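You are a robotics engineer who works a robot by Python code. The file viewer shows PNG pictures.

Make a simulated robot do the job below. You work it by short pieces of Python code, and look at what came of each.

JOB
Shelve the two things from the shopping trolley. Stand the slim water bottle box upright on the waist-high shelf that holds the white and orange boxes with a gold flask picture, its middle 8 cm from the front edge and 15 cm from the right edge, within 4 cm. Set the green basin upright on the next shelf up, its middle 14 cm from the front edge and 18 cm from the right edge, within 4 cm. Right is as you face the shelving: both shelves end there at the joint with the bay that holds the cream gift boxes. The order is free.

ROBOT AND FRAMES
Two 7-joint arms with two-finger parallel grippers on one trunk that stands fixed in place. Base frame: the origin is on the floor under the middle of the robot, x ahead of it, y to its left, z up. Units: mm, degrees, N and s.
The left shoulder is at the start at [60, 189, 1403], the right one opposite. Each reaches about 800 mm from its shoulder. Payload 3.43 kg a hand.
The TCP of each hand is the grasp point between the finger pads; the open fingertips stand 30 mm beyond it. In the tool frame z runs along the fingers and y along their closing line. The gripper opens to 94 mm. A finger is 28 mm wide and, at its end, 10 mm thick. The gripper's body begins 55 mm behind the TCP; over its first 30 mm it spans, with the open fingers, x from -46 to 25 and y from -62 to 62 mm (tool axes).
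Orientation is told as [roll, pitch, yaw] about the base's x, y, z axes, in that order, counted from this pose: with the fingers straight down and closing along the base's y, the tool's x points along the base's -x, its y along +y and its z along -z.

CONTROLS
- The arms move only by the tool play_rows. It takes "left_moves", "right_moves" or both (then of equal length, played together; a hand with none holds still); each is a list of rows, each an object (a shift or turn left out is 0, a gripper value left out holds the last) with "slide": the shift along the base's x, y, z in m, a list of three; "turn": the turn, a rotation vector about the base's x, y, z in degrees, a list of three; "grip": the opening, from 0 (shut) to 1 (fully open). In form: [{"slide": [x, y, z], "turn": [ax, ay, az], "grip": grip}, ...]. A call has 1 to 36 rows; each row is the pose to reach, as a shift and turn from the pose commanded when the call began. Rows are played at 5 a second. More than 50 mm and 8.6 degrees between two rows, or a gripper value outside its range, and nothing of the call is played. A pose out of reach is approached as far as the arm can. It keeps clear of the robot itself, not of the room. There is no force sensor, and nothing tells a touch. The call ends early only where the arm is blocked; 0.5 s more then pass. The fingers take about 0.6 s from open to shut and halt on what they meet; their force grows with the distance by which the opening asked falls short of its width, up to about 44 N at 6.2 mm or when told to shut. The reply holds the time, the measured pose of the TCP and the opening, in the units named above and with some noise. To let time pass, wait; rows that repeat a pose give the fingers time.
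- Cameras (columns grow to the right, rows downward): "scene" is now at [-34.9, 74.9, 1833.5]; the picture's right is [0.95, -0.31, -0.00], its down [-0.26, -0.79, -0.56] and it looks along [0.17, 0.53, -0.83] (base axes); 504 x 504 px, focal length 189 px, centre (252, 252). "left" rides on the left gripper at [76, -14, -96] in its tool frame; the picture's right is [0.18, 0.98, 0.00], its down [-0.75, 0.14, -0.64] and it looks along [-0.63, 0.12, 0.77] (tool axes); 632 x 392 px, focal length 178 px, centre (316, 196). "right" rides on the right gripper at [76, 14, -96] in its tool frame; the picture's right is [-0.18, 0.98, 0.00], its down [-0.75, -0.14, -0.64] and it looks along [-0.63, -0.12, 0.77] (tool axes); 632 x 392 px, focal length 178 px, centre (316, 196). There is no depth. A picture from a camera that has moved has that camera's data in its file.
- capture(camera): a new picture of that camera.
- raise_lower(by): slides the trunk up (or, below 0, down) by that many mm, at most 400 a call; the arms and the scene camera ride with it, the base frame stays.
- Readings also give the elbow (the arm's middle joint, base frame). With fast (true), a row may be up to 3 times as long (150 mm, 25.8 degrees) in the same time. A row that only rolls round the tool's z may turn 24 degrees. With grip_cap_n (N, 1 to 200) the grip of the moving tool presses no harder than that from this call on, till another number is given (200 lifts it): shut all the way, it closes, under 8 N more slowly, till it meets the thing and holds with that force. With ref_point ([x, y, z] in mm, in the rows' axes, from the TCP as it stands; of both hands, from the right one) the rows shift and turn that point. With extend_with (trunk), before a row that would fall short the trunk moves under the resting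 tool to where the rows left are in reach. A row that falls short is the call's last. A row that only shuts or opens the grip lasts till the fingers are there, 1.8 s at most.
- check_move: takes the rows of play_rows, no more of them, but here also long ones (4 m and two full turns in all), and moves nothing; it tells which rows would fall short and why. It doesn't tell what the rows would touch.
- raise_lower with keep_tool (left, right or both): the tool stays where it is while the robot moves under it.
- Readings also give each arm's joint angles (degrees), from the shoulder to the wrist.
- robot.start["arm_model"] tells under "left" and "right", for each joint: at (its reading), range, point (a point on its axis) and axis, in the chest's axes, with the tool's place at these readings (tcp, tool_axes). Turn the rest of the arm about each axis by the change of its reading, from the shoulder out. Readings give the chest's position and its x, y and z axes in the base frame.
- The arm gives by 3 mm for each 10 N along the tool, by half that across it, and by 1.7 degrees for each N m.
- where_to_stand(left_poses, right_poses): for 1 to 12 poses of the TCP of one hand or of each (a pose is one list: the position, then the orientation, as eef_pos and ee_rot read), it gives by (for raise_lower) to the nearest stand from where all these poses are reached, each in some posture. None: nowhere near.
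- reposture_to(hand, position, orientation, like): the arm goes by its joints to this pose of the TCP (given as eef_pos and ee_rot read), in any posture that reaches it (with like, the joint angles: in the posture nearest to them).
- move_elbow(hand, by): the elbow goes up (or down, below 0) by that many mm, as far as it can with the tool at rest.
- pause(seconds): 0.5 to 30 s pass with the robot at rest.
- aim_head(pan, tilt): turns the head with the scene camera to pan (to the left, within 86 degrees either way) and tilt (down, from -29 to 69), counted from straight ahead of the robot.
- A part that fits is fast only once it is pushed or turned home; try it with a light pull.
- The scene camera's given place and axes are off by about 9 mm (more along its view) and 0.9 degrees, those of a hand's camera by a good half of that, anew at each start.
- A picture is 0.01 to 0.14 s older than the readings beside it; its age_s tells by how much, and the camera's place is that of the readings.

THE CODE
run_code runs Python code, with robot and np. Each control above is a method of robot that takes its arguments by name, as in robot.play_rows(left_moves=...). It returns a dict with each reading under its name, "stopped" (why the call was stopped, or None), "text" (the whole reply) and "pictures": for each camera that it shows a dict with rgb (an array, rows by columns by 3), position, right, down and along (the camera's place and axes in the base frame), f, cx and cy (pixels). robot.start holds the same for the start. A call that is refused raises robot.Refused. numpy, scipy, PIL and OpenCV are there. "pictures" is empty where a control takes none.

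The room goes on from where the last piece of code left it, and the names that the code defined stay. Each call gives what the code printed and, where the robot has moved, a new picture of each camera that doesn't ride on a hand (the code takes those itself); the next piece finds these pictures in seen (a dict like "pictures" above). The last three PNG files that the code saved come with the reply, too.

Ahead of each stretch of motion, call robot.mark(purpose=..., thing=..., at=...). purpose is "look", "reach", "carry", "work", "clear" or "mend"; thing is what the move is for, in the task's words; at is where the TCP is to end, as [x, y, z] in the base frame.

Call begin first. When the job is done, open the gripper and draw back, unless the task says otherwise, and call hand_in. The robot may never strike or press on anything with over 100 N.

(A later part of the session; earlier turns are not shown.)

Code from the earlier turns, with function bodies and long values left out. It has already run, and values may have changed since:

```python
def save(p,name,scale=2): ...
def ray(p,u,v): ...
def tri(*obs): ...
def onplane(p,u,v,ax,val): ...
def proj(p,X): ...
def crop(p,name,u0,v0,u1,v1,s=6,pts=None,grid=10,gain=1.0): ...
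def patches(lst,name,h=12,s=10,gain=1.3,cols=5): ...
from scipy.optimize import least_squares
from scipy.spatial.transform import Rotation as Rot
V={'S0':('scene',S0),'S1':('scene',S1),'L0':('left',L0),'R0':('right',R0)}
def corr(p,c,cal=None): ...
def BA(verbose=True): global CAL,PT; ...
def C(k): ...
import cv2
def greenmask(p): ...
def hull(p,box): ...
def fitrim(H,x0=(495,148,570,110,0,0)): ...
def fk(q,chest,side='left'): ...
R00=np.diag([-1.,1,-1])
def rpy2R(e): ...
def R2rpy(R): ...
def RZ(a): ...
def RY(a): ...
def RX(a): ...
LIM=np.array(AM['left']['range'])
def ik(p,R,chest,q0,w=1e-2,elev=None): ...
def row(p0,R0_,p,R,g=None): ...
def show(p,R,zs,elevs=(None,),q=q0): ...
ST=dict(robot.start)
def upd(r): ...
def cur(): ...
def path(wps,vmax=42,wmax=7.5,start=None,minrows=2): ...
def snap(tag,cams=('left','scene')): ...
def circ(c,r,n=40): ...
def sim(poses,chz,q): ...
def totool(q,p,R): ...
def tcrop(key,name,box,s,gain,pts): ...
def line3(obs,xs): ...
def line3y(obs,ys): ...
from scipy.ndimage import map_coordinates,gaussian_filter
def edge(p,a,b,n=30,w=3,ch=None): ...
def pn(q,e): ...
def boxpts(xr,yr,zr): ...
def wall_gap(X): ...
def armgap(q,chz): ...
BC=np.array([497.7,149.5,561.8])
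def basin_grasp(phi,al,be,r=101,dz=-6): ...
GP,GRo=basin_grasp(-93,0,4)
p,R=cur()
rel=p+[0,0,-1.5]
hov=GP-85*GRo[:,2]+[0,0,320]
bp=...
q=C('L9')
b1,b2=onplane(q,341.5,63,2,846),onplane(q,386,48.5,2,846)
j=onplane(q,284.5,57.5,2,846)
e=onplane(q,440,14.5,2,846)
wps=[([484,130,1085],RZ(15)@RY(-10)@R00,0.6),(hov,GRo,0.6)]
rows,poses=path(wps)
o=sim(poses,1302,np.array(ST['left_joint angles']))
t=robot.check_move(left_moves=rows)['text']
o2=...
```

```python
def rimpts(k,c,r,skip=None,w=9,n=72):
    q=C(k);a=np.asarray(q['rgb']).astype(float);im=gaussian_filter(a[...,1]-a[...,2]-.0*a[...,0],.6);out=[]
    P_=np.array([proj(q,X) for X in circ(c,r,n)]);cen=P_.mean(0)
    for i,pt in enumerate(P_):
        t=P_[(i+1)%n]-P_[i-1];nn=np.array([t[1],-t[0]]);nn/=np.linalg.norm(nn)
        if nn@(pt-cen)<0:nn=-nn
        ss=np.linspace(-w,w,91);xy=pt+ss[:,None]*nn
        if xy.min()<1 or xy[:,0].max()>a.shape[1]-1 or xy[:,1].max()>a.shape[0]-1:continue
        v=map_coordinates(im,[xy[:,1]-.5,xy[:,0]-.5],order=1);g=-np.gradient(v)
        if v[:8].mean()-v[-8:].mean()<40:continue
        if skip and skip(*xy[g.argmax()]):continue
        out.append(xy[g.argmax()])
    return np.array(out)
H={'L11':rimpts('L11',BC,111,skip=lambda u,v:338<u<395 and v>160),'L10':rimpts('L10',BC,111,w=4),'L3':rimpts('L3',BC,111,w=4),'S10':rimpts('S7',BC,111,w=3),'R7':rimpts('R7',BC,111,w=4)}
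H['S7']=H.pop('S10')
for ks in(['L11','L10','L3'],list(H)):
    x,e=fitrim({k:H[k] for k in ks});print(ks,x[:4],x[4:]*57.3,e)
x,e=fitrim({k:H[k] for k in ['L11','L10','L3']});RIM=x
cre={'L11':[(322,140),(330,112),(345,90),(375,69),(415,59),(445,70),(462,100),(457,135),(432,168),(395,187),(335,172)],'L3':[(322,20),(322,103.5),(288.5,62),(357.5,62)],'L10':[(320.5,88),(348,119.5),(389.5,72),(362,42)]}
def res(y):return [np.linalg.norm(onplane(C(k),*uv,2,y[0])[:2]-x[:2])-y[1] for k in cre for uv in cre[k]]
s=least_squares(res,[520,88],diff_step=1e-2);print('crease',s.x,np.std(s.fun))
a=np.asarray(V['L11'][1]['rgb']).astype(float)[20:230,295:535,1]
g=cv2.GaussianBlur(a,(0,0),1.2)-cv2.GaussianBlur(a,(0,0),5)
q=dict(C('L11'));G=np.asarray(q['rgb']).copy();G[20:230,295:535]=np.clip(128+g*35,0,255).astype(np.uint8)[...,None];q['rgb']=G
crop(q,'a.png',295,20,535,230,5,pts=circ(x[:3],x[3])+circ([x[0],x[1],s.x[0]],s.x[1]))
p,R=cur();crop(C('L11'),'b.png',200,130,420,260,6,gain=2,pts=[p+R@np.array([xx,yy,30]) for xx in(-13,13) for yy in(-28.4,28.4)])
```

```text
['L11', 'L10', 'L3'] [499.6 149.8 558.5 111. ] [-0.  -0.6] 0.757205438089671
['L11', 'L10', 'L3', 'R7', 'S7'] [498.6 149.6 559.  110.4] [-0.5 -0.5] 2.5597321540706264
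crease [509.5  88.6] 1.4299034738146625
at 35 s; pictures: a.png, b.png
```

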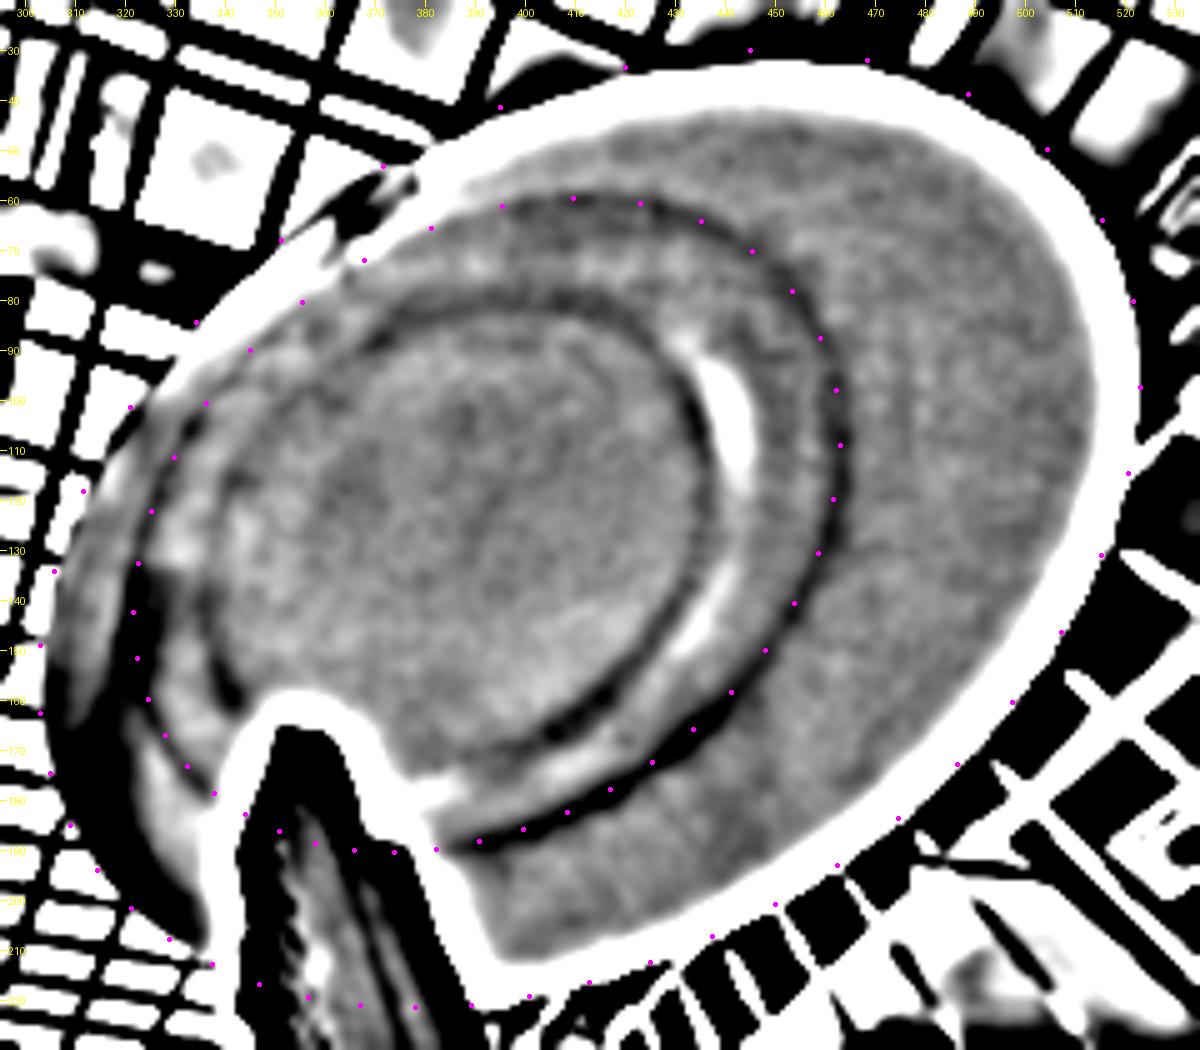

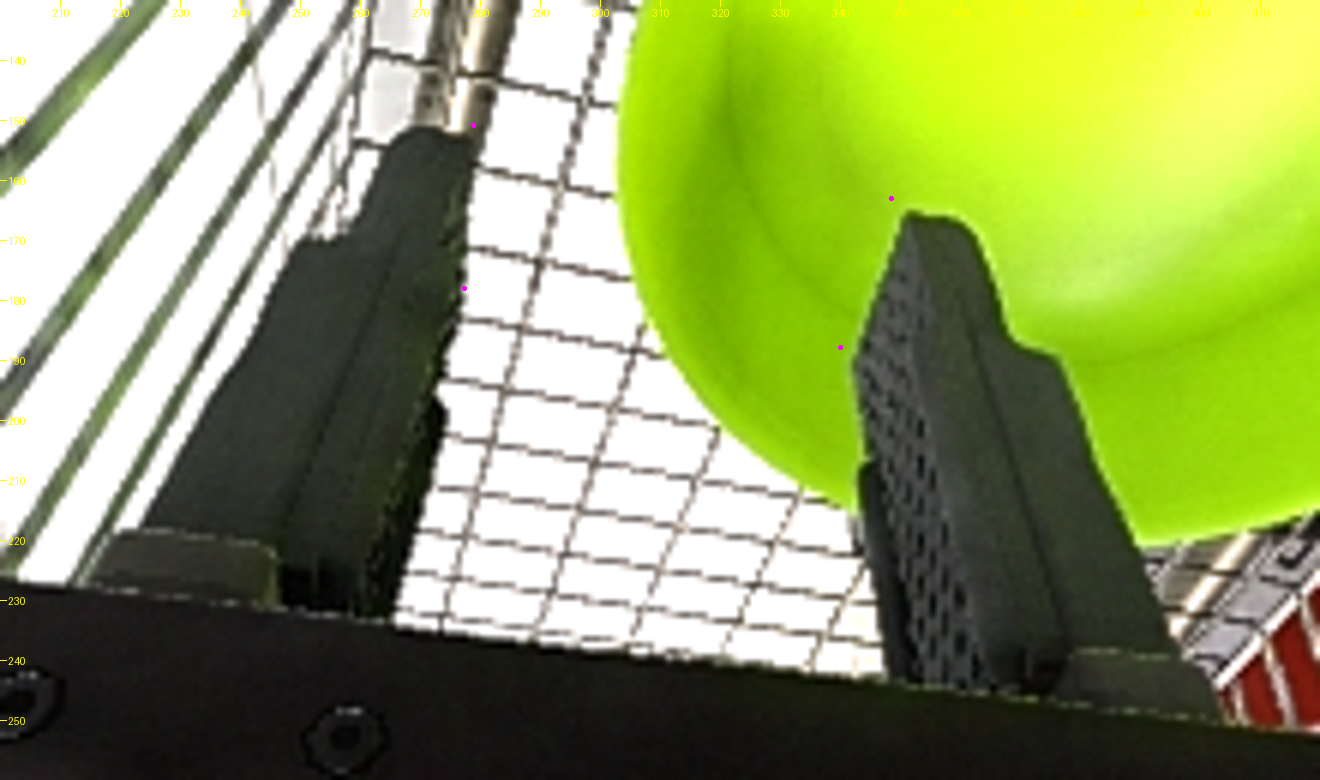

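```python
BC=RIM[:3].copy()
GP,GRo=basin_grasp(-93,1,4,r=102,dz=-7.5);print(GP)
rows,poses=path([(GP,GRo)],vmax=28)
o=sim(poses,984,np.array(ST['left_joint angles']));print(armgap(o[-1][0],984))
rows.append(dict(rows[-1],grip=0.0))
t=robot.check_move(left_moves=rows)['text'];print(len(rows),t)
if t.startswith('every'):
    robot.mark(purpose='reach',thing='green basin',at=GP.tolist())
    upd(robot.play_rows(left_moves=rows,grip_cap_n=28))
    snap('12',('left','scene','right'))
    crop(C('L12'),'a.png',170,0,632,392,3,gain=1.2,pts=circ(BC,111),grid=20)
    crop(C('R12'),'b.png',400,50,600,240,6,gain=1.3,pts=circ(BC,111))
```

```text
[494.2  48.  551. ]
({'upper': 62, 'fore': 25, 'wrist': 28, 'body': 17, 'cam': 18}, array([337.,  94., 983.]))
6 every row is in reach
stopped: None | {'time_s': 38.2, 'left_eef_pos': [494.9, 48.5, 552.0], 'left_ee_rot': [0.9, -3.9, -3.2], 'left_finger_gap': 0.0, 'left_joint angles': [-18.8, 65.3, 36.6, 51.8, -5.1, 22.8, 20.2], 'left_elbow': [341.4, 94.9, 985.2], 'chest position': [1.1, -1.3, 984.1]}
at 38 s; pictures: scene, a.png, b.png
```

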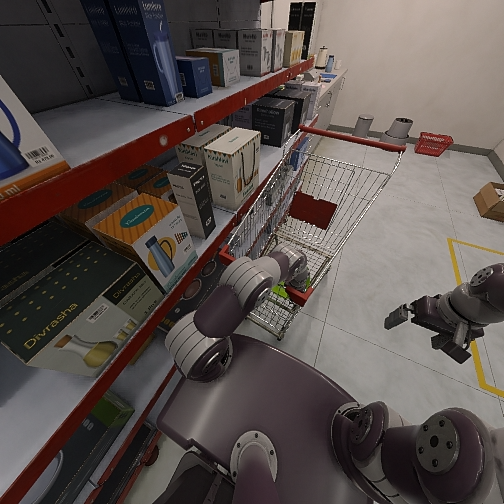

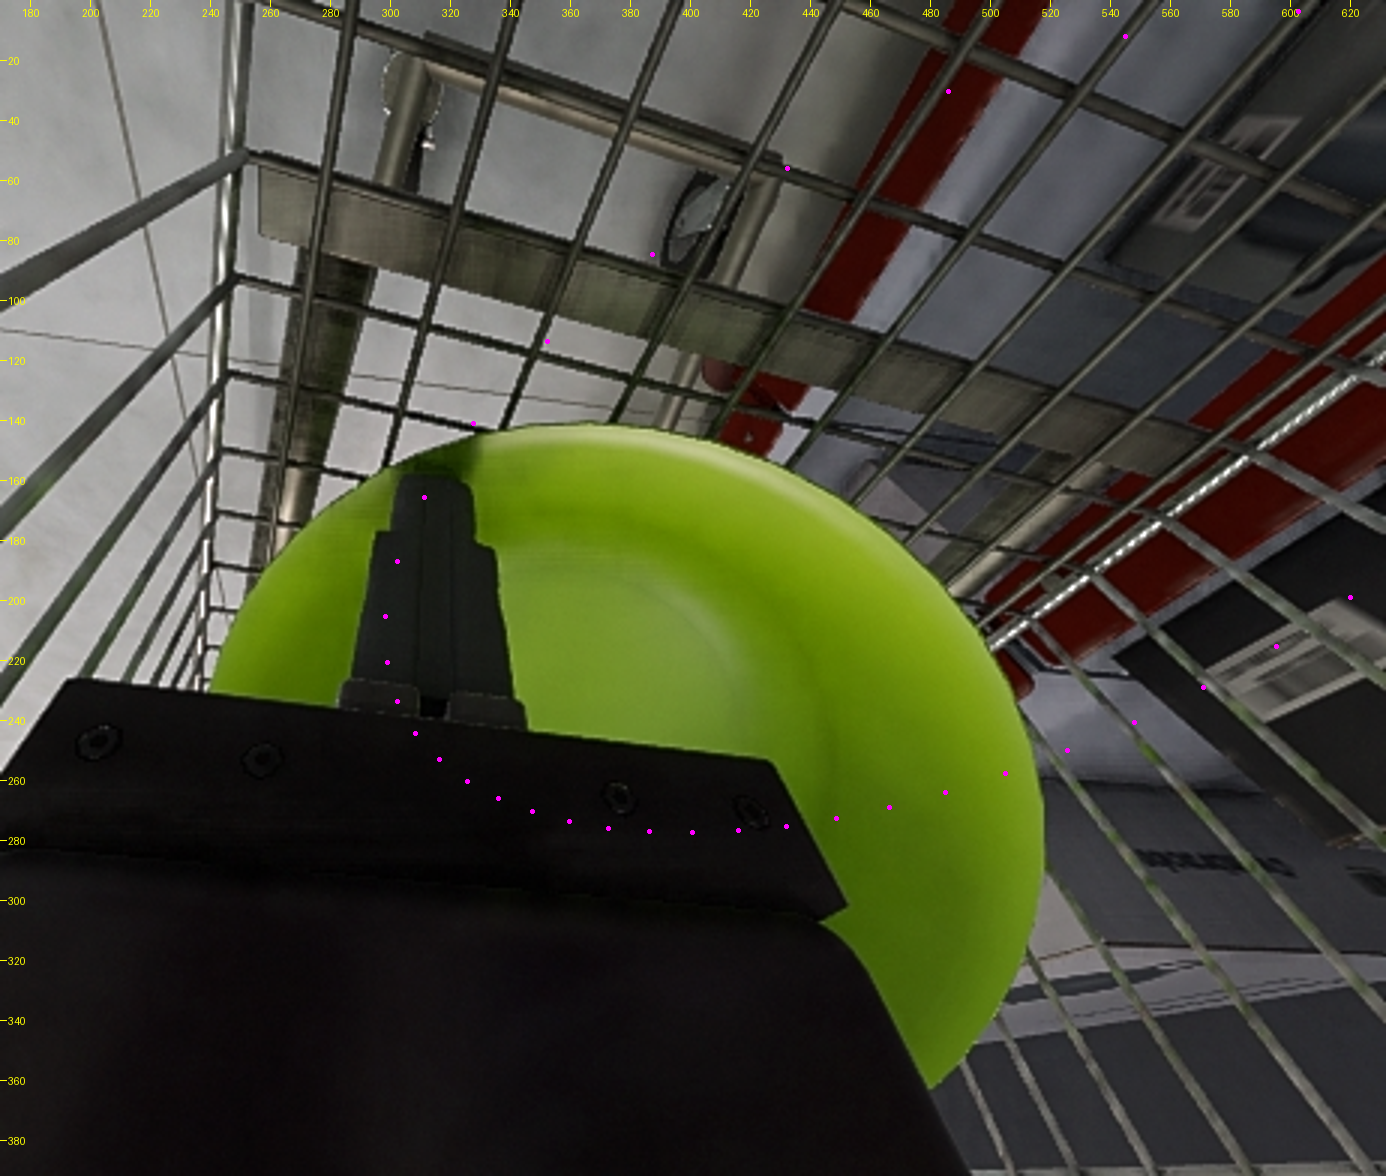

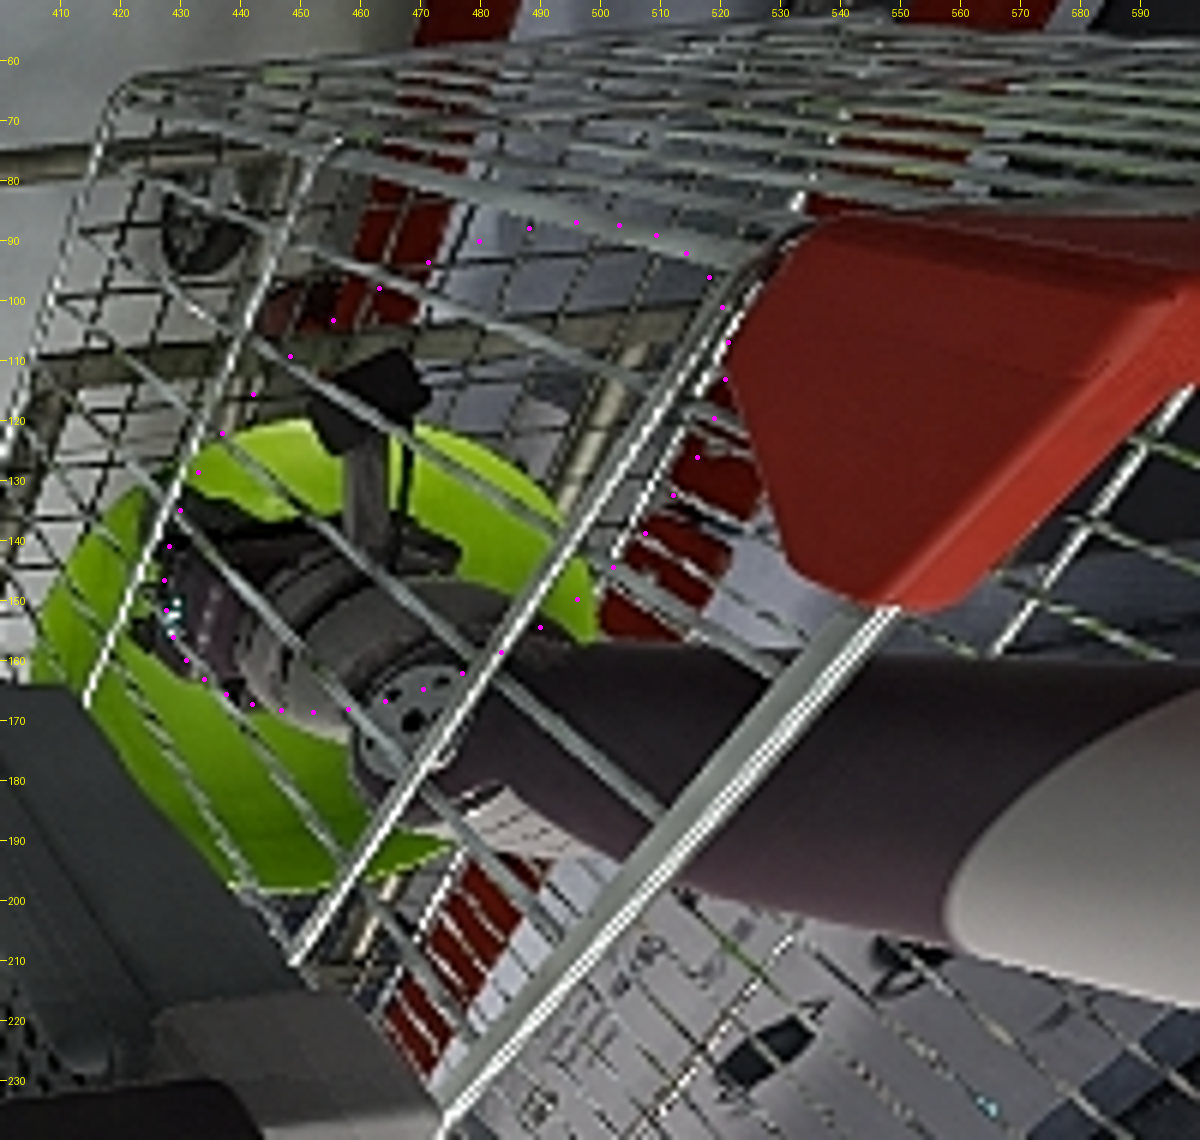

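```python
def circ3(c,n,r,N=48):
    n=np.array(n,float);n/=np.linalg.norm(n);a=np.cross(n,[0,1,0.01]);a/=np.linalg.norm(a);b=np.cross(n,a)
    return [np.array(c)+r*(np.cos(t)*a+np.sin(t)*b) for t in np.linspace(0,2*np.pi,N,endpoint=False)]
def fit3(H,x0,r=111,extra=None):
    def res(x):
        n=np.array([x[3],x[4],1.]);out=[]
        for k,h in H.items():
            q=C(k) if isinstance(k,str) else k
            Pp=np.array([proj(q,X) for X in circ3(x[:3],n,r,360)])
            for uv in h:
                d=np.linalg.norm(Pp-uv,axis=1);i=d.argmin();t=Pp[(i+1)%360]-Pp[i-1];t/=np.linalg.norm(t);e=np.array(uv)-Pp[i];out.append(e[0]*t[1]-e[1]*t[0])
        return np.array(out)
    s=least_squares(res,x0,loss='soft_l1',x_scale=[10,10,10,.1,.1]);return s.x,np.std(s.fun)
H={'L12':[(240,230),(250,205),(270,180),(298,156.5),(330,144),(370,140.5),(410,147),(445,163),(480,190),(503,220),(515,255),(518,285),(512,318),(497,345),(481,362)],
'R12':[(407,152),(414,140),(422,132),(440,121.5),(452,120),(472,121),(485,127),(493,136),(499,150),(475,191),(462,196),(447,198.5),(438,197)]}
x,e=fit3(H,[590,90,570,-.5,0]);print(x[:3],x[3:].round(3).tolist(),e)
n=np.array([x[3],x[4],1]);n/=np.linalg.norm(n);print('tilt',np.degrees(np.arccos(n[2])),'azim',np.degrees(np.arctan2(n[1],n[0])))
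rp=np.array(circ3(x[:3],n,111));print('rim z',rp[:,2].min(),rp[:,2].max(),'wallgap',min(wall_gap(X) for X in rp))
cp=np.array(circ3(x[:3]-49*n,n,90));print('crease z min',cp[:,2].min())
p,R=cur()
for xx in(-13,13):
    d=p+R@[xx,0,30]-x[:3];print('tip in basin frame: r',np.linalg.norm(d-(d@n)*n).round(1),'h',(d@n).round(1))
crop(C('L12'),'a.png',170,100,632,392,3,gain=1.2,pts=list(rp)+list(cp),grid=20)
crop(C('R12'),'b.png',390,90,520,220,8,gain=1.3,pts=list(rp))
crop(C('S12'),'c.png',240,230,330,330,10,gain=1.3,pts=list(rp))
```

```text
[553.8  91.5 585.1] [-0.691, -0.346] 0.6137145292988868
tilt 37.706451103617425 azim -153.37830274060147
rim z 517.2604110290401 653.0333592611407 wallgap 17.484233509291272
crease z min 491.33721898379457
tip in basin frame: r 86.6 h -13.3
tip in basin frame: r 103.5 h -1.0
at 38 s; pictures: a.png, b.png, c.png
```

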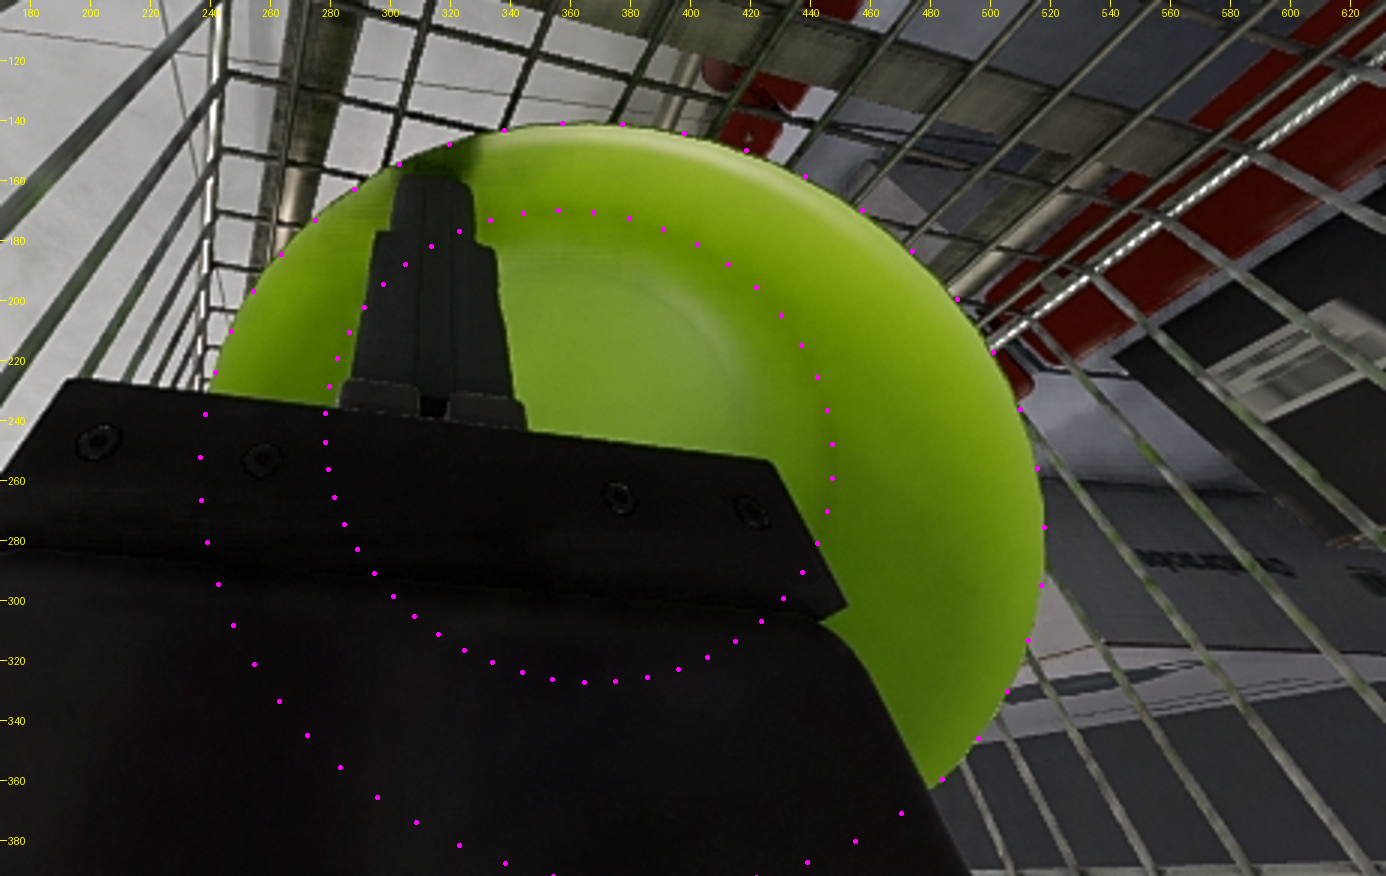

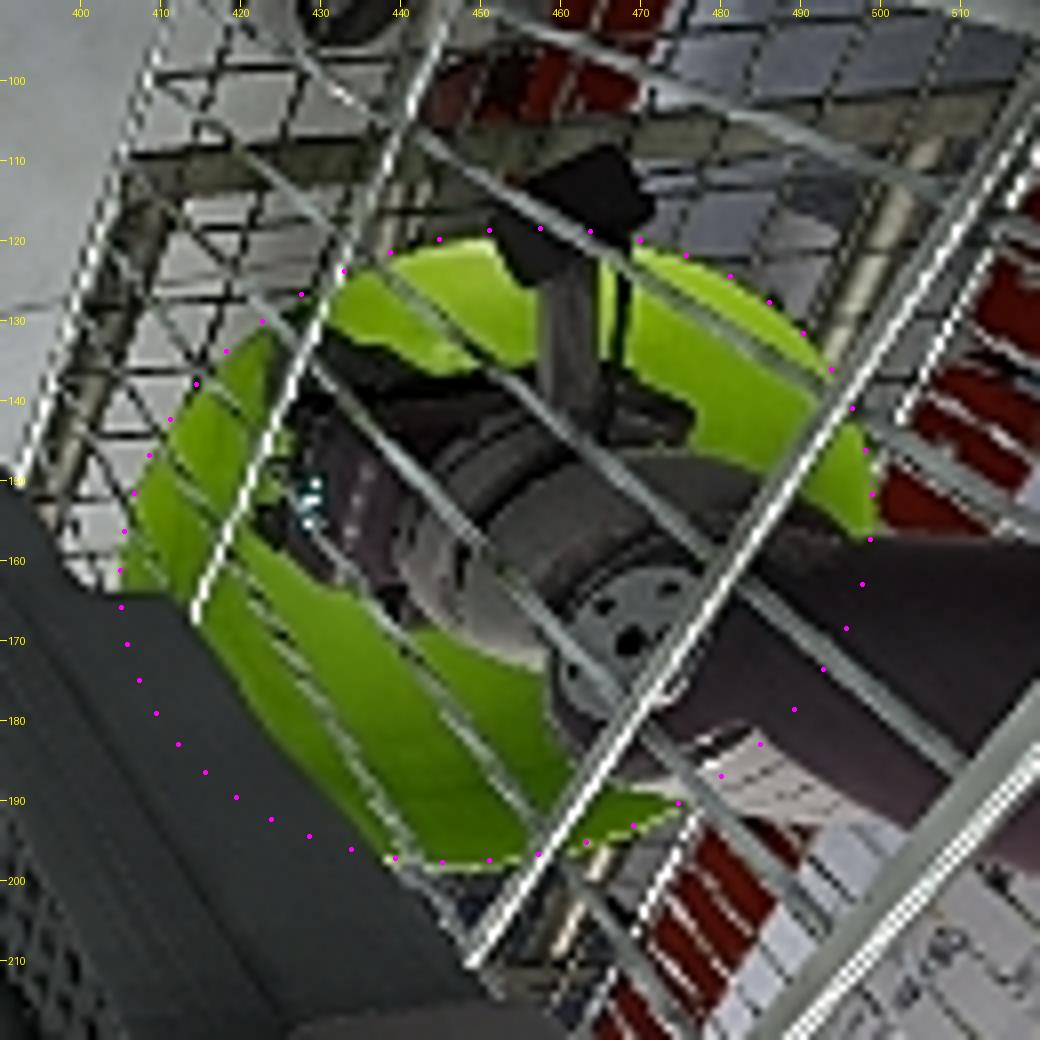

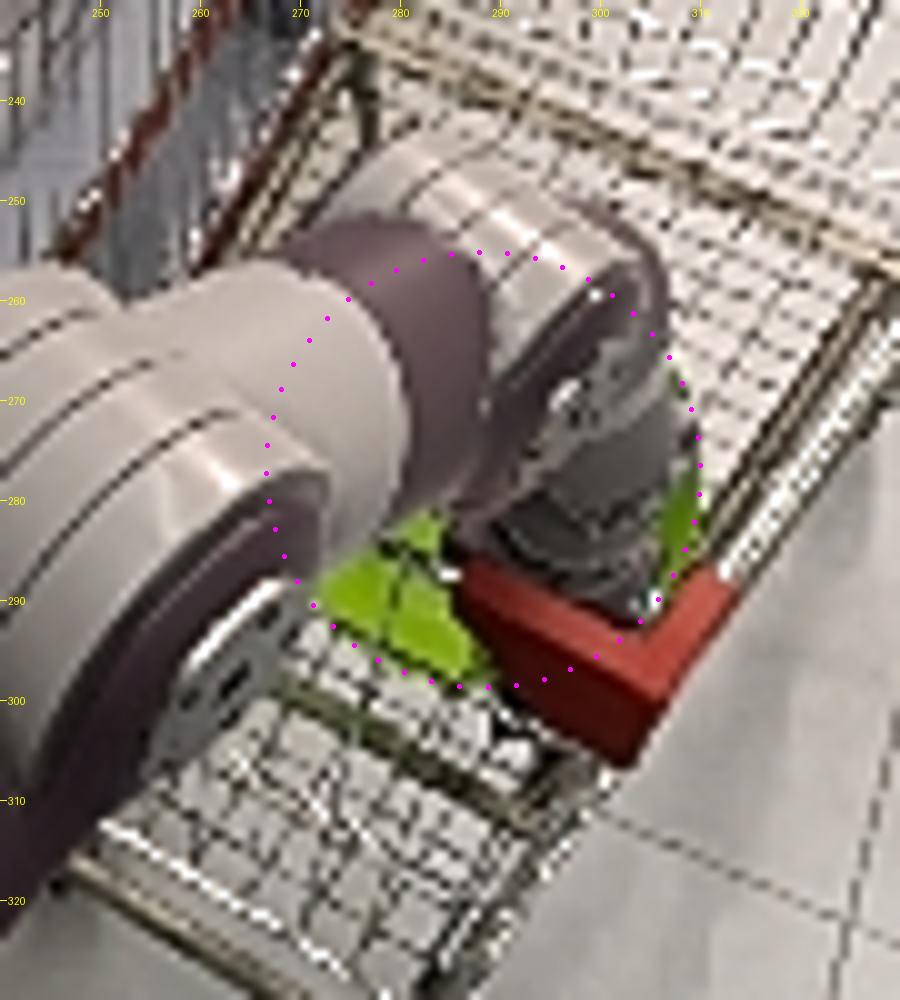

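```python
p,R=cur()
sl=[(2,1,4),(6,3,11),(12,6,19),(19,9,27),(26,13,35),(31,16,44),(33,18,58),(32,22,82),(28,30,108),(24,36,120)]
rows=[{'slide':[a/1000 for a in s]} for s in sl]
t=robot.check_move(left_moves=rows)['text'];print(t)
if t.startswith('every'):
    robot.mark(purpose='mend',thing='green basin',at=(p+sl[-1]).tolist())
    upd(robot.play_rows(left_moves=rows))
    snap('13',('left','scene','right'))
    c=[603.7,116.5,558.5]
    crop(C('L13'),'a.png',170,0,632,392,3,gain=1.2,pts=circ(c,111),grid=20)
    crop(C('R13'),'b.png',390,90,520,240,7,gain=1.3,pts=circ(c,111))
```

```text
every row is in reach
stopped: None | {'time_s': 40.7, 'left_eef_pos': [518.7, 84.3, 669.6], 'left_ee_rot': [0.9, -4.0, -3.1], 'left_finger_gap': 0.0, 'left_joint angles': [-13.5, 46.0, 36.6, 63.4, -3.1, 30.2, 12.9], 'left_elbow': [328.6, 124.0, 1083.0], 'chest position': [1.1, -1.1, 984.1]}
at 41 s; pictures: scene, a.png, b.png
```

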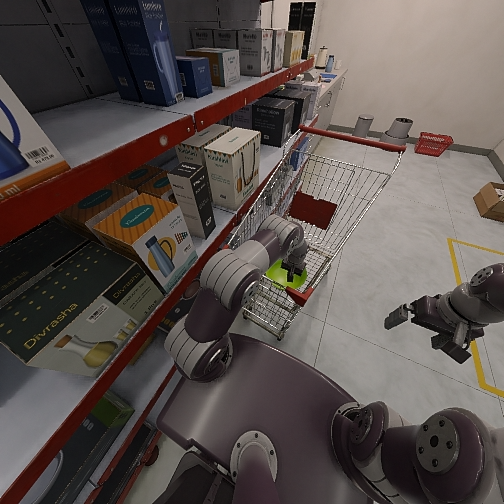

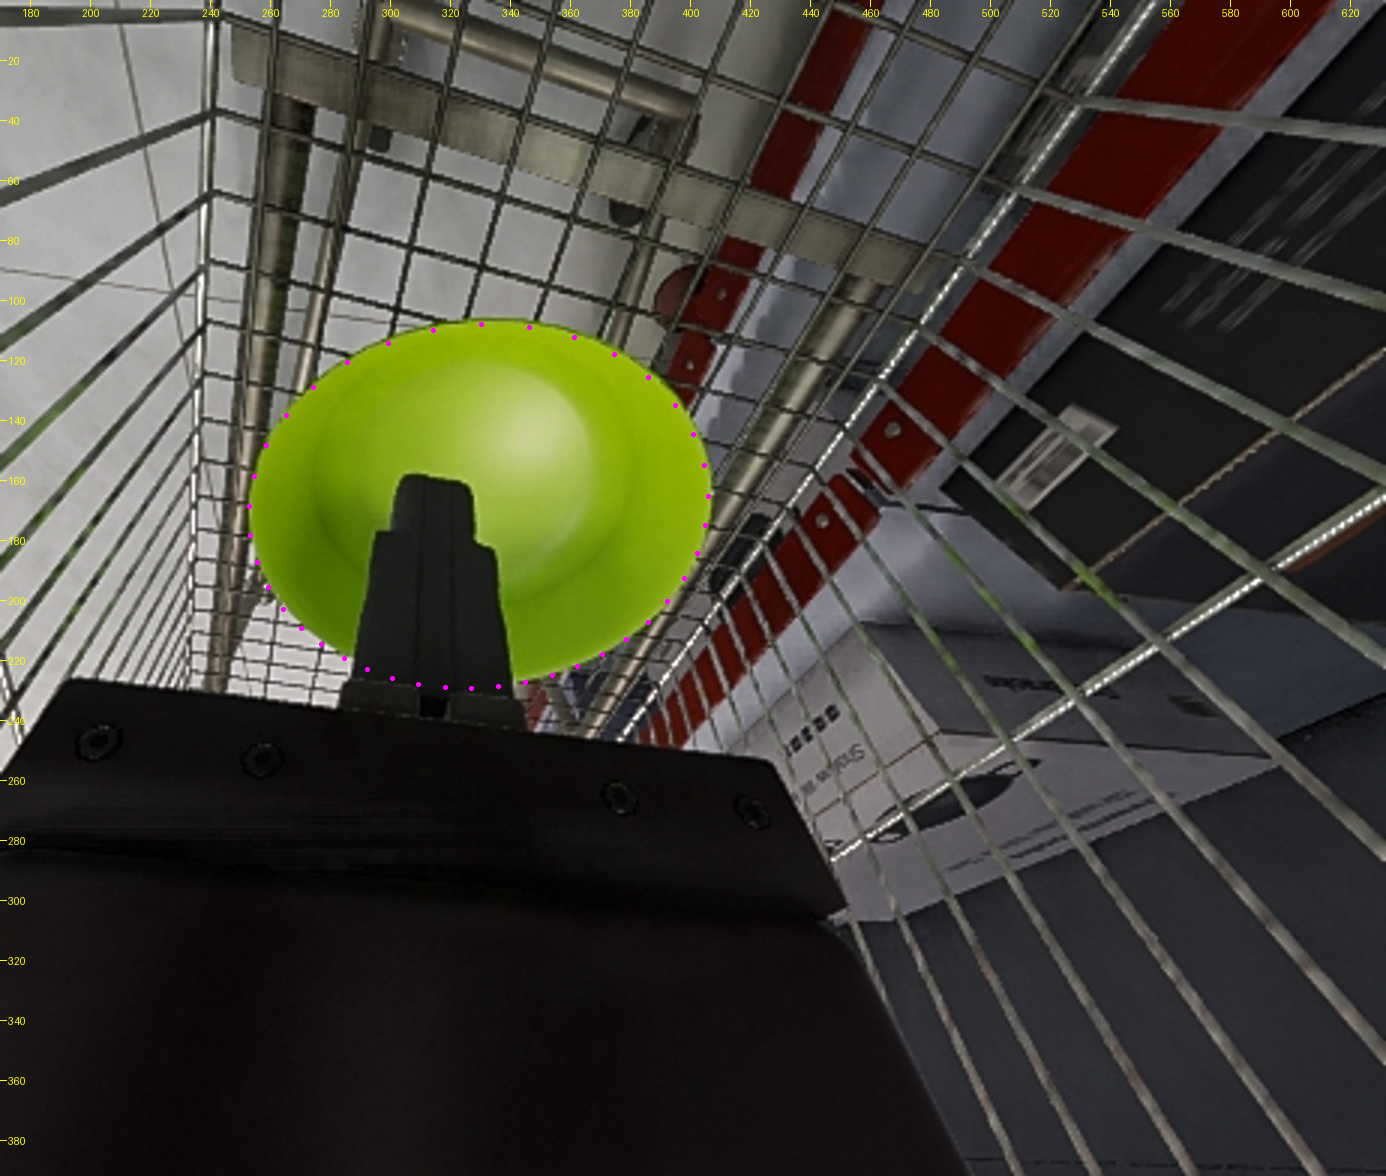

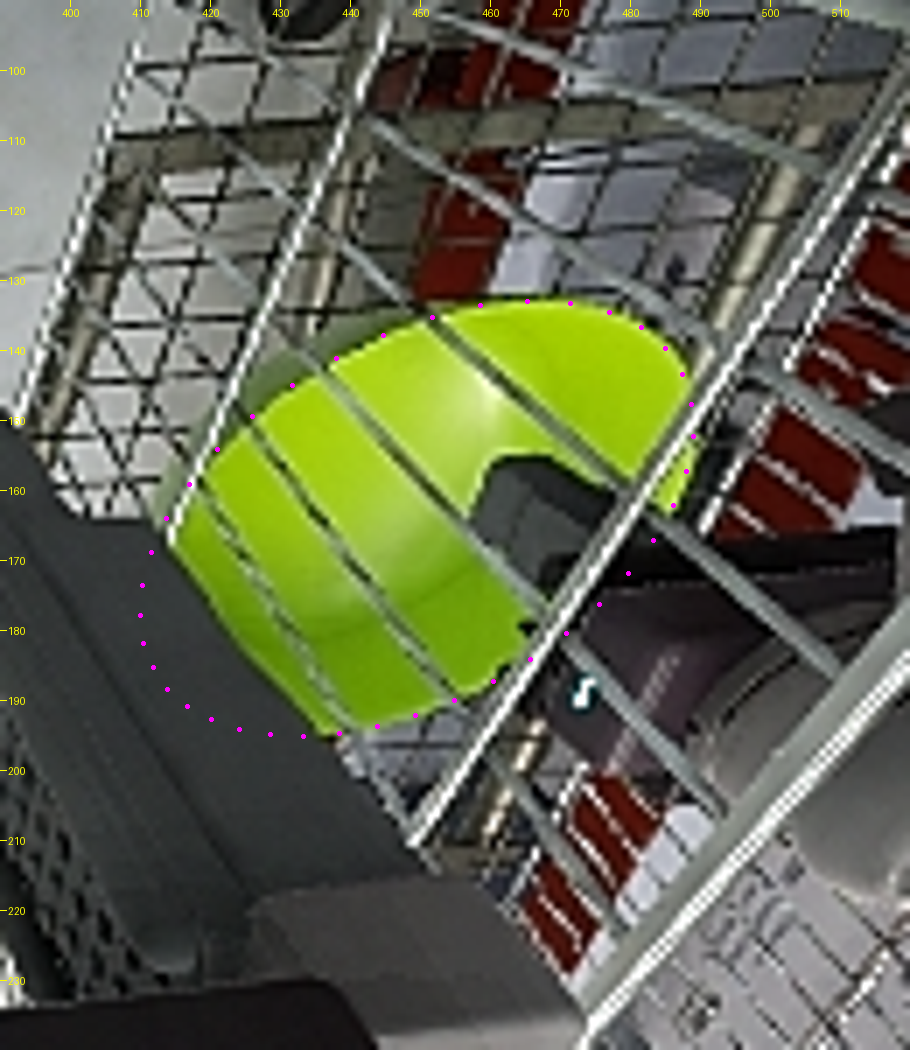

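```python
H={'L13':rimpts('L13',[602,117,558.5],111,w=6,skip=lambda u,v:283<u<343 and v>160)}
def resf(y):return [np.linalg.norm(onplane(C('L13'),*uv,2,y[2])[:2]-y[:2])-111 for uv in H['L13']]
s=least_squares(resf,[602,117,558.5],diff_step=1e-2,loss='soft_l1');print(s.x,np.std(s.fun))
BC=np.r_[s.x[:2],558.5]
def wall_grasp(phi,al=22,be=0,s=-5):
    R=RZ(phi+90)@RX(al)@RY(-be)@R00;u=np.array([np.cos(np.radians(phi)),np.sin(np.radians(phi)),0])
    down=-np.sin(np.radians(22))*u-np.cos(np.radians(22))*np.array([0,0,1.])
    return BC+109.5*u+s*down,R
qn=np.array(ST['left_joint angles'])
for phi in(-150,-165,-180,-195,-210,-225):
    G,RG=wall_grasp(phi);pre=G-70*RG[:,2]
    rows,poses=path([(pre,RG),(G,RG)],vmax=25,wmax=5);o=sim(poses,984,qn)
    gs=[armgap(q,984)[0] for q,e in o]
    qq,e=ik(G,RG,np.array([1.5,.3,984]),o[-1][0],elev=89.9)
    print(phi,G,'err',max(e for q,e in o).round(1),o[-1][0],{k:min(g[k] for g in gs) for k in gs[0]},armgap(o[-1][0],984)[1],'| high',armgap(qq,984))
```

```text
[601.9 117.3 557.9] 0.5715764056164611
-150 [505.5  61.6 563.1] err 0.0 [-23.7  56.9  52.3  47.1 -60.3  20.3  20.3] {'upper': 69, 'fore': -20, 'wrist': -14, 'body': 1, 'cam': 27} [310.  80. 987.] | high ({'upper': 88, 'fore': -4, 'wrist': 1, 'body': 1, 'cam': 49}, array([ 354.,   60., 1010.]))
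-165 [494.4  88.5 563.1] err 0.0 [-18.5  47.3  69.6  40.5 -71.6  12.6  12.8] {'upper': 79, 'fore': -8, 'wrist': 24, 'body': 23, 'cam': 17} [291. 112. 989.] | high ({'upper': 97, 'fore': 31, 'wrist': 41, 'body': 33, 'cam': 48}, array([ 363.,   87., 1019.]))
-180 [490.6 117.3 563.1] err 0.0 [-11.5  42.   80.2  34.8 -71.3   4.5  -8.1] {'upper': 85, 'fore': -20, 'wrist': 11, 'body': 42, 'cam': 18} [279. 145. 988.] | high ({'upper': 98, 'fore': 19, 'wrist': 37, 'body': 68, 'cam': 61}, array([ 354.,  129., 1019.]))
-195 [494.4 146.2 563.1] err 0.0 [ -3.7  44.5  71.2  45.4 -57.7  -5.  -42.9] {'upper': 86, 'fore': -12, 'wrist': 12, 'body': 39, 'cam': 25} [300. 174. 998.] | high ({'upper': 101, 'fore': 28, 'wrist': 38, 'body': 65, 'cam': 64}, array([ 377.,  169., 1022.]))
-210 [505.5 173.  563.1] err 0.2 [  3.4  67.5  20.5  84.  -48.9 -15.9 -73.7] {'upper': 95, 'fore': 15, 'wrist': 28, 'body': 44, 'cam': 14} [ 367.  207. 1016.] | high ({'upper': 95, 'fore': 35, 'wrist': 52, 'body': 68, 'cam': 28}, array([ 380.,  208., 1019.]))
-225 [523.2 196.1 563.1] err 1.1 [   8.6   54.4   83.2    2.    34.8   31.8 -172. ] {'upper': 53, 'fore': -29, 'wrist': 18, 'body': 37, 'cam': 0} [269. 220. 936.] | high ({'upper': 53, 'fore': -24, 'wrist': 39, 'body': 57, 'cam': 7}, array([275., 220., 943.]))
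at 41 s; pictures: none, as the robot has not moved
```

```python
c984=np.array([1.1,-1.1,984.1])
def ikq3(p,R,chest,q0,q3):
    def res(q):
        P_,R_,pts,ax=fk(q,chest)
        return np.r_[P_-p,np.degrees(Rot.from_matrix(R_@R.T).as_rotvec())*3,(q[2]-q3)*.5,(q-q0)*.003]
    s=least_squares(res,q0,bounds=(LIM[:,0],LIM[:,1]));return s.x,np.linalg.norm(s.fun[:6])
for phi in(-190,-198,-205):
  for q3 in(5,20):
    G,RG=wall_grasp(phi);pre=G-65*RG[:,2]
    qp,e=ikq3(pre,RG,c984,np.array([0,60,10,90,-30,-15,-70.]),q3)
    qs=[qn+(qp-qn)*t for t in np.linspace(0,1,15)];gs=[armgap(q,984)[0] for q in qs]
    zmin=min(fk(q,c984)[0][2] for q in qs)
    o=sim([(G-s_*RG[:,2],RG) for s_ in(45,30,15,0)],984,qp)
    print(phi,q3,qp,round(e,1),{k:min(g[k] for g in gs) for k in gs[0]},'zmin',round(zmin),'\n     end',o[-1][0],armgap(o[-1][0],984))
```

```text
-190 5 [ -5.7  63.    5.  112.6  -4.2 -22.5 -90.1] 0.0 {'upper': 158, 'fore': 6, 'wrist': 12, 'body': 43, 'cam': 44} zmin 623 
     end [ -6.2  75.    3.6  99.8  -4.1 -20.5 -89.7] ({'upper': 102, 'fore': 27, 'wrist': 36, 'body': 67, 'cam': 75}, array([ 375.,  155., 1023.]))
-190 20 [ -5.7  55.1  20.  103.6  -4.6 -20.6 -89.7] 0.0 {'upper': 160, 'fore': 5, 'wrist': 12, 'body': 43, 'cam': 42} zmin 623 
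     end [ -6.2  67.8  18.   90.9  -4.4 -18.8 -89.3] ({'upper': 101, 'fore': 24, 'wrist': 36, 'body': 67, 'cam': 75}, array([ 367.,  155., 1021.]))
-198 5 [ -0.8  63.1   5.  111.3 -17.7 -21.4 -89.5] 0.0 {'upper': 158, 'fore': 10, 'wrist': 16, 'body': 41, 'cam': 46} zmin 623 
     end [ -2.1  75.2   3.6  98.8 -17.8 -19.6 -88. ] ({'upper': 101, 'fore': 29, 'wrist': 40, 'body': 65, 'cam': 56}, array([ 377.,  177., 1022.]))
-198 20 [ -0.8  55.2  20.  102.3 -19.3 -19.6 -87.8] 0.0 {'upper': 160, 'fore': 8, 'wrist': 16, 'body': 41, 'cam': 46} zmin 623 
     end [ -2.1  68.   17.9  89.9 -19.4 -18.  -86.3] ({'upper': 99, 'fore': 25, 'wrist': 40, 'body': 65, 'cam': 56}, array([ 369.,  177., 1020.]))
-205 5 [  3.2  63.4   5.  109.  -31.7 -19.7 -86.3] 0.0 {'upper': 157, 'fore': 15, 'wrist': 23, 'body': 43, 'cam': 26} zmin 623 
     end [  1.2  75.5   3.6  96.8 -31.8 -18.3 -84.1] ({'upper': 99, 'fore': 31, 'wrist': 46, 'body': 66, 'cam': 39}, array([ 377.,  196., 1020.]))
-205 20 [  3.2  55.6  20.   99.9 -34.7 -18.1 -83.1] 0.0 {'upper': 158, 'fore': 12, 'wrist': 23, 'body': 43, 'cam': 26} zmin 623 
     end [  1.2  68.4  17.8  87.9 -34.7 -16.9 -81.1] ({'upper': 97, 'fore': 27, 'wrist': 46, 'body': 66, 'cam': 39}, array([ 369.,  195., 1019.]))
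at 41 s; pictures: none, as the robot has not moved
```

```python
PHI=-201
G,RG=wall_grasp(PHI);pre=G-25*RG[:,2]+[0,0,32]
qp,e=ikq3(pre,RG,c984,np.array([0,60,10,90,-30,-15,-70.]),5)
qs=[qn+(qp-qn)*t for t in np.linspace(0,1,15)];gs=[armgap(q,984)[0] for q in qs]
print(G,pre,qp,e,{k:min(g[k] for g in gs) for k in gs[0]},min(fk(q,c984)[0][2] for q in qs),R2rpy(RG))
robot.mark(purpose='mend',thing='green basin',at=G.tolist())
upd(robot.reposture_to(hand='left',position=pre.tolist(),orientation=R2rpy(RG).tolist(),like=qp.tolist()))
print(armgap(np.array(ST['left_joint angles']),984))
snap('14',('left','scene','right'))
crop(C('L14'),'a.png',0,0,632,392,2,gain=1.2,pts=circ(BC,111)+circ(BC-[0,0,49],88.6),grid=20)
crop(C('R14'),'b.png',390,50,632,240,5,gain=1.3,pts=circ(BC,111))
```

```text
[498.  157.2 563.1] [489.2 160.6 618.3] [  0.1  64.5   5.  106.6 -25.2 -18.5 -85.6] 0.00028097231537224426 {'upper': 151, 'fore': 23, 'wrist': 34, 'body': 56, 'cam': 43} 618.3155218725362 [  22.    0. -111.]
stopped: None | {'time_s': 42.7, 'left_eef_pos': [489.4, 161.0, 618.3], 'left_ee_rot': [22.0, 0.0, -111.2], 'left_finger_gap': 0.0, 'left_joint angles': [0.0, 59.0, 14.5, 101.5, -26.6, -17.5, -84.2], 'left_elbow': [359.5, 189.9, 1079.5], 'chest position': [1.8, -0.7, 981.3]}
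({'upper': 155, 'fore': 21, 'wrist': 33, 'body': 55, 'cam': 44}, array([ 359.,  189., 1078.]))
at 43 s; pictures: scene, a.png, b.png
```

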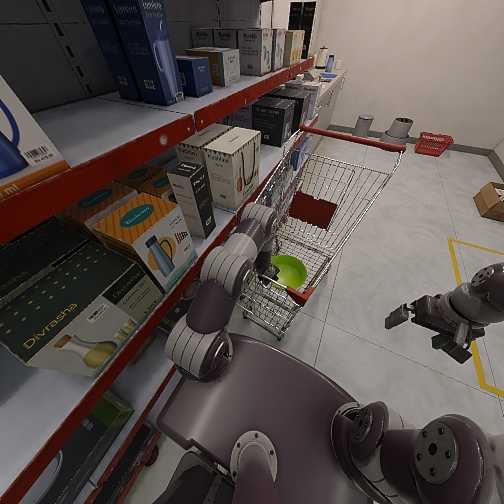

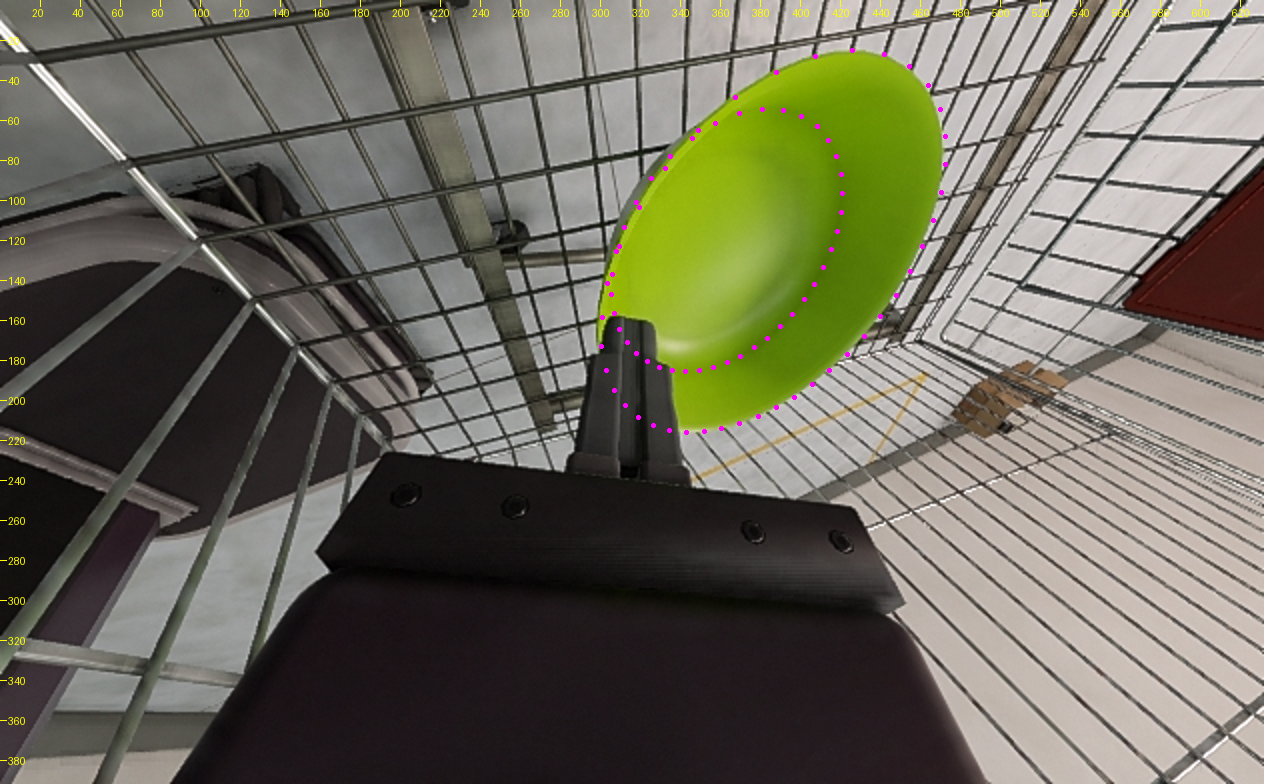

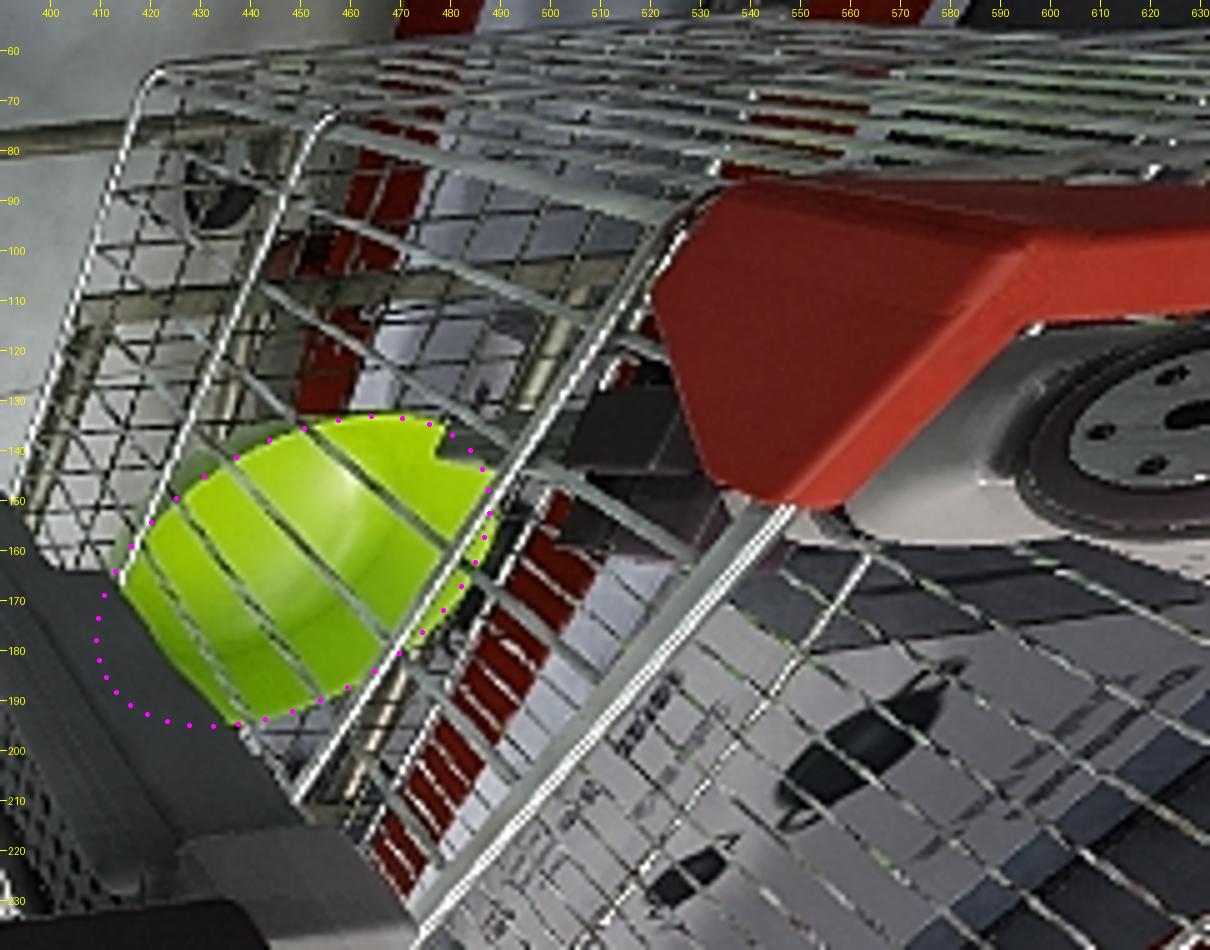

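```python
H={'L14':rimpts('L14',BC,111,w=5,skip=lambda u,v:(u<343 and v>150) or (u<360 and 55<v<135))}
def resf(y):return [np.linalg.norm(onplane(C('L14'),*uv,2,y[2])[:2]-y[:2])-111 for uv in H['L14']]
s=least_squares(resf,[602,117,558.5],diff_step=1e-2,loss='soft_l1');print(s.x,np.std(s.fun))
BC=(BC+s.x)/2
G,RG=wall_grasp(PHI,s=-4);p,R=cur();d=G-p;print(G,d)
tr=[float(v) for v in np.degrees(Rot.from_matrix(RG@R.T).as_rotvec())]
rows=[{'slide':(f*d/1000).tolist(),'turn':[f*v for v in tr],'grip':g} for f,g in[(.04,.45),(.16,.45),(.4,.45),(.66,.45),(.88,.45),(1,.45)]]
t=robot.check_move(left_moves=rows)['text'];print(t)
if t.startswith('every'):
    robot.mark(purpose='reach',thing='green basin',at=G.tolist())
    upd(robot.play_rows(left_moves=rows))
    print(armgap(np.array(ST['left_joint angles']),ST['chest position'][2]))
    snap('15',('left',))
    p,R=cur()
    crop(C('L15'),'a.png',230,90,420,260,6,gain=1.4,pts=circ(BC,111,120)+[p+R@[xx,0,zz] for xx in(-13,13) for zz in(0,10,20,30)],grid=10)
    crop(C('L15'),'b.png',0,0,632,392,2,gain=1.2,pts=circ(BC,111)+circ(BC-[0,0,49],88.6),grid=20)
```

```text
[601.3 117.4 557.1] 0.4351775802803983
[498.  157.1 561.5] [  8.6  -3.9 -56.8]
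every row is in reach
stopped: None | {'time_s': 44.3, 'left_eef_pos': [496.7, 157.0, 562.6], 'left_ee_rot': [21.8, -0.1, -111.1], 'left_finger_gap': 41.7, 'left_joint angles': [-0.7, 69.3, 14.8, 91.3, -25.1, -17.7, -84.9], 'left_elbow': [370.4, 186.5, 1022.3], 'chest position': [1.9, -0.8, 981.3]}
({'upper': 99, 'fore': 28, 'wrist': 43, 'body': 66, 'cam': 48}, array([ 371.,  185., 1020.]))
at 44 s; pictures: scene, a.png, b.png
```

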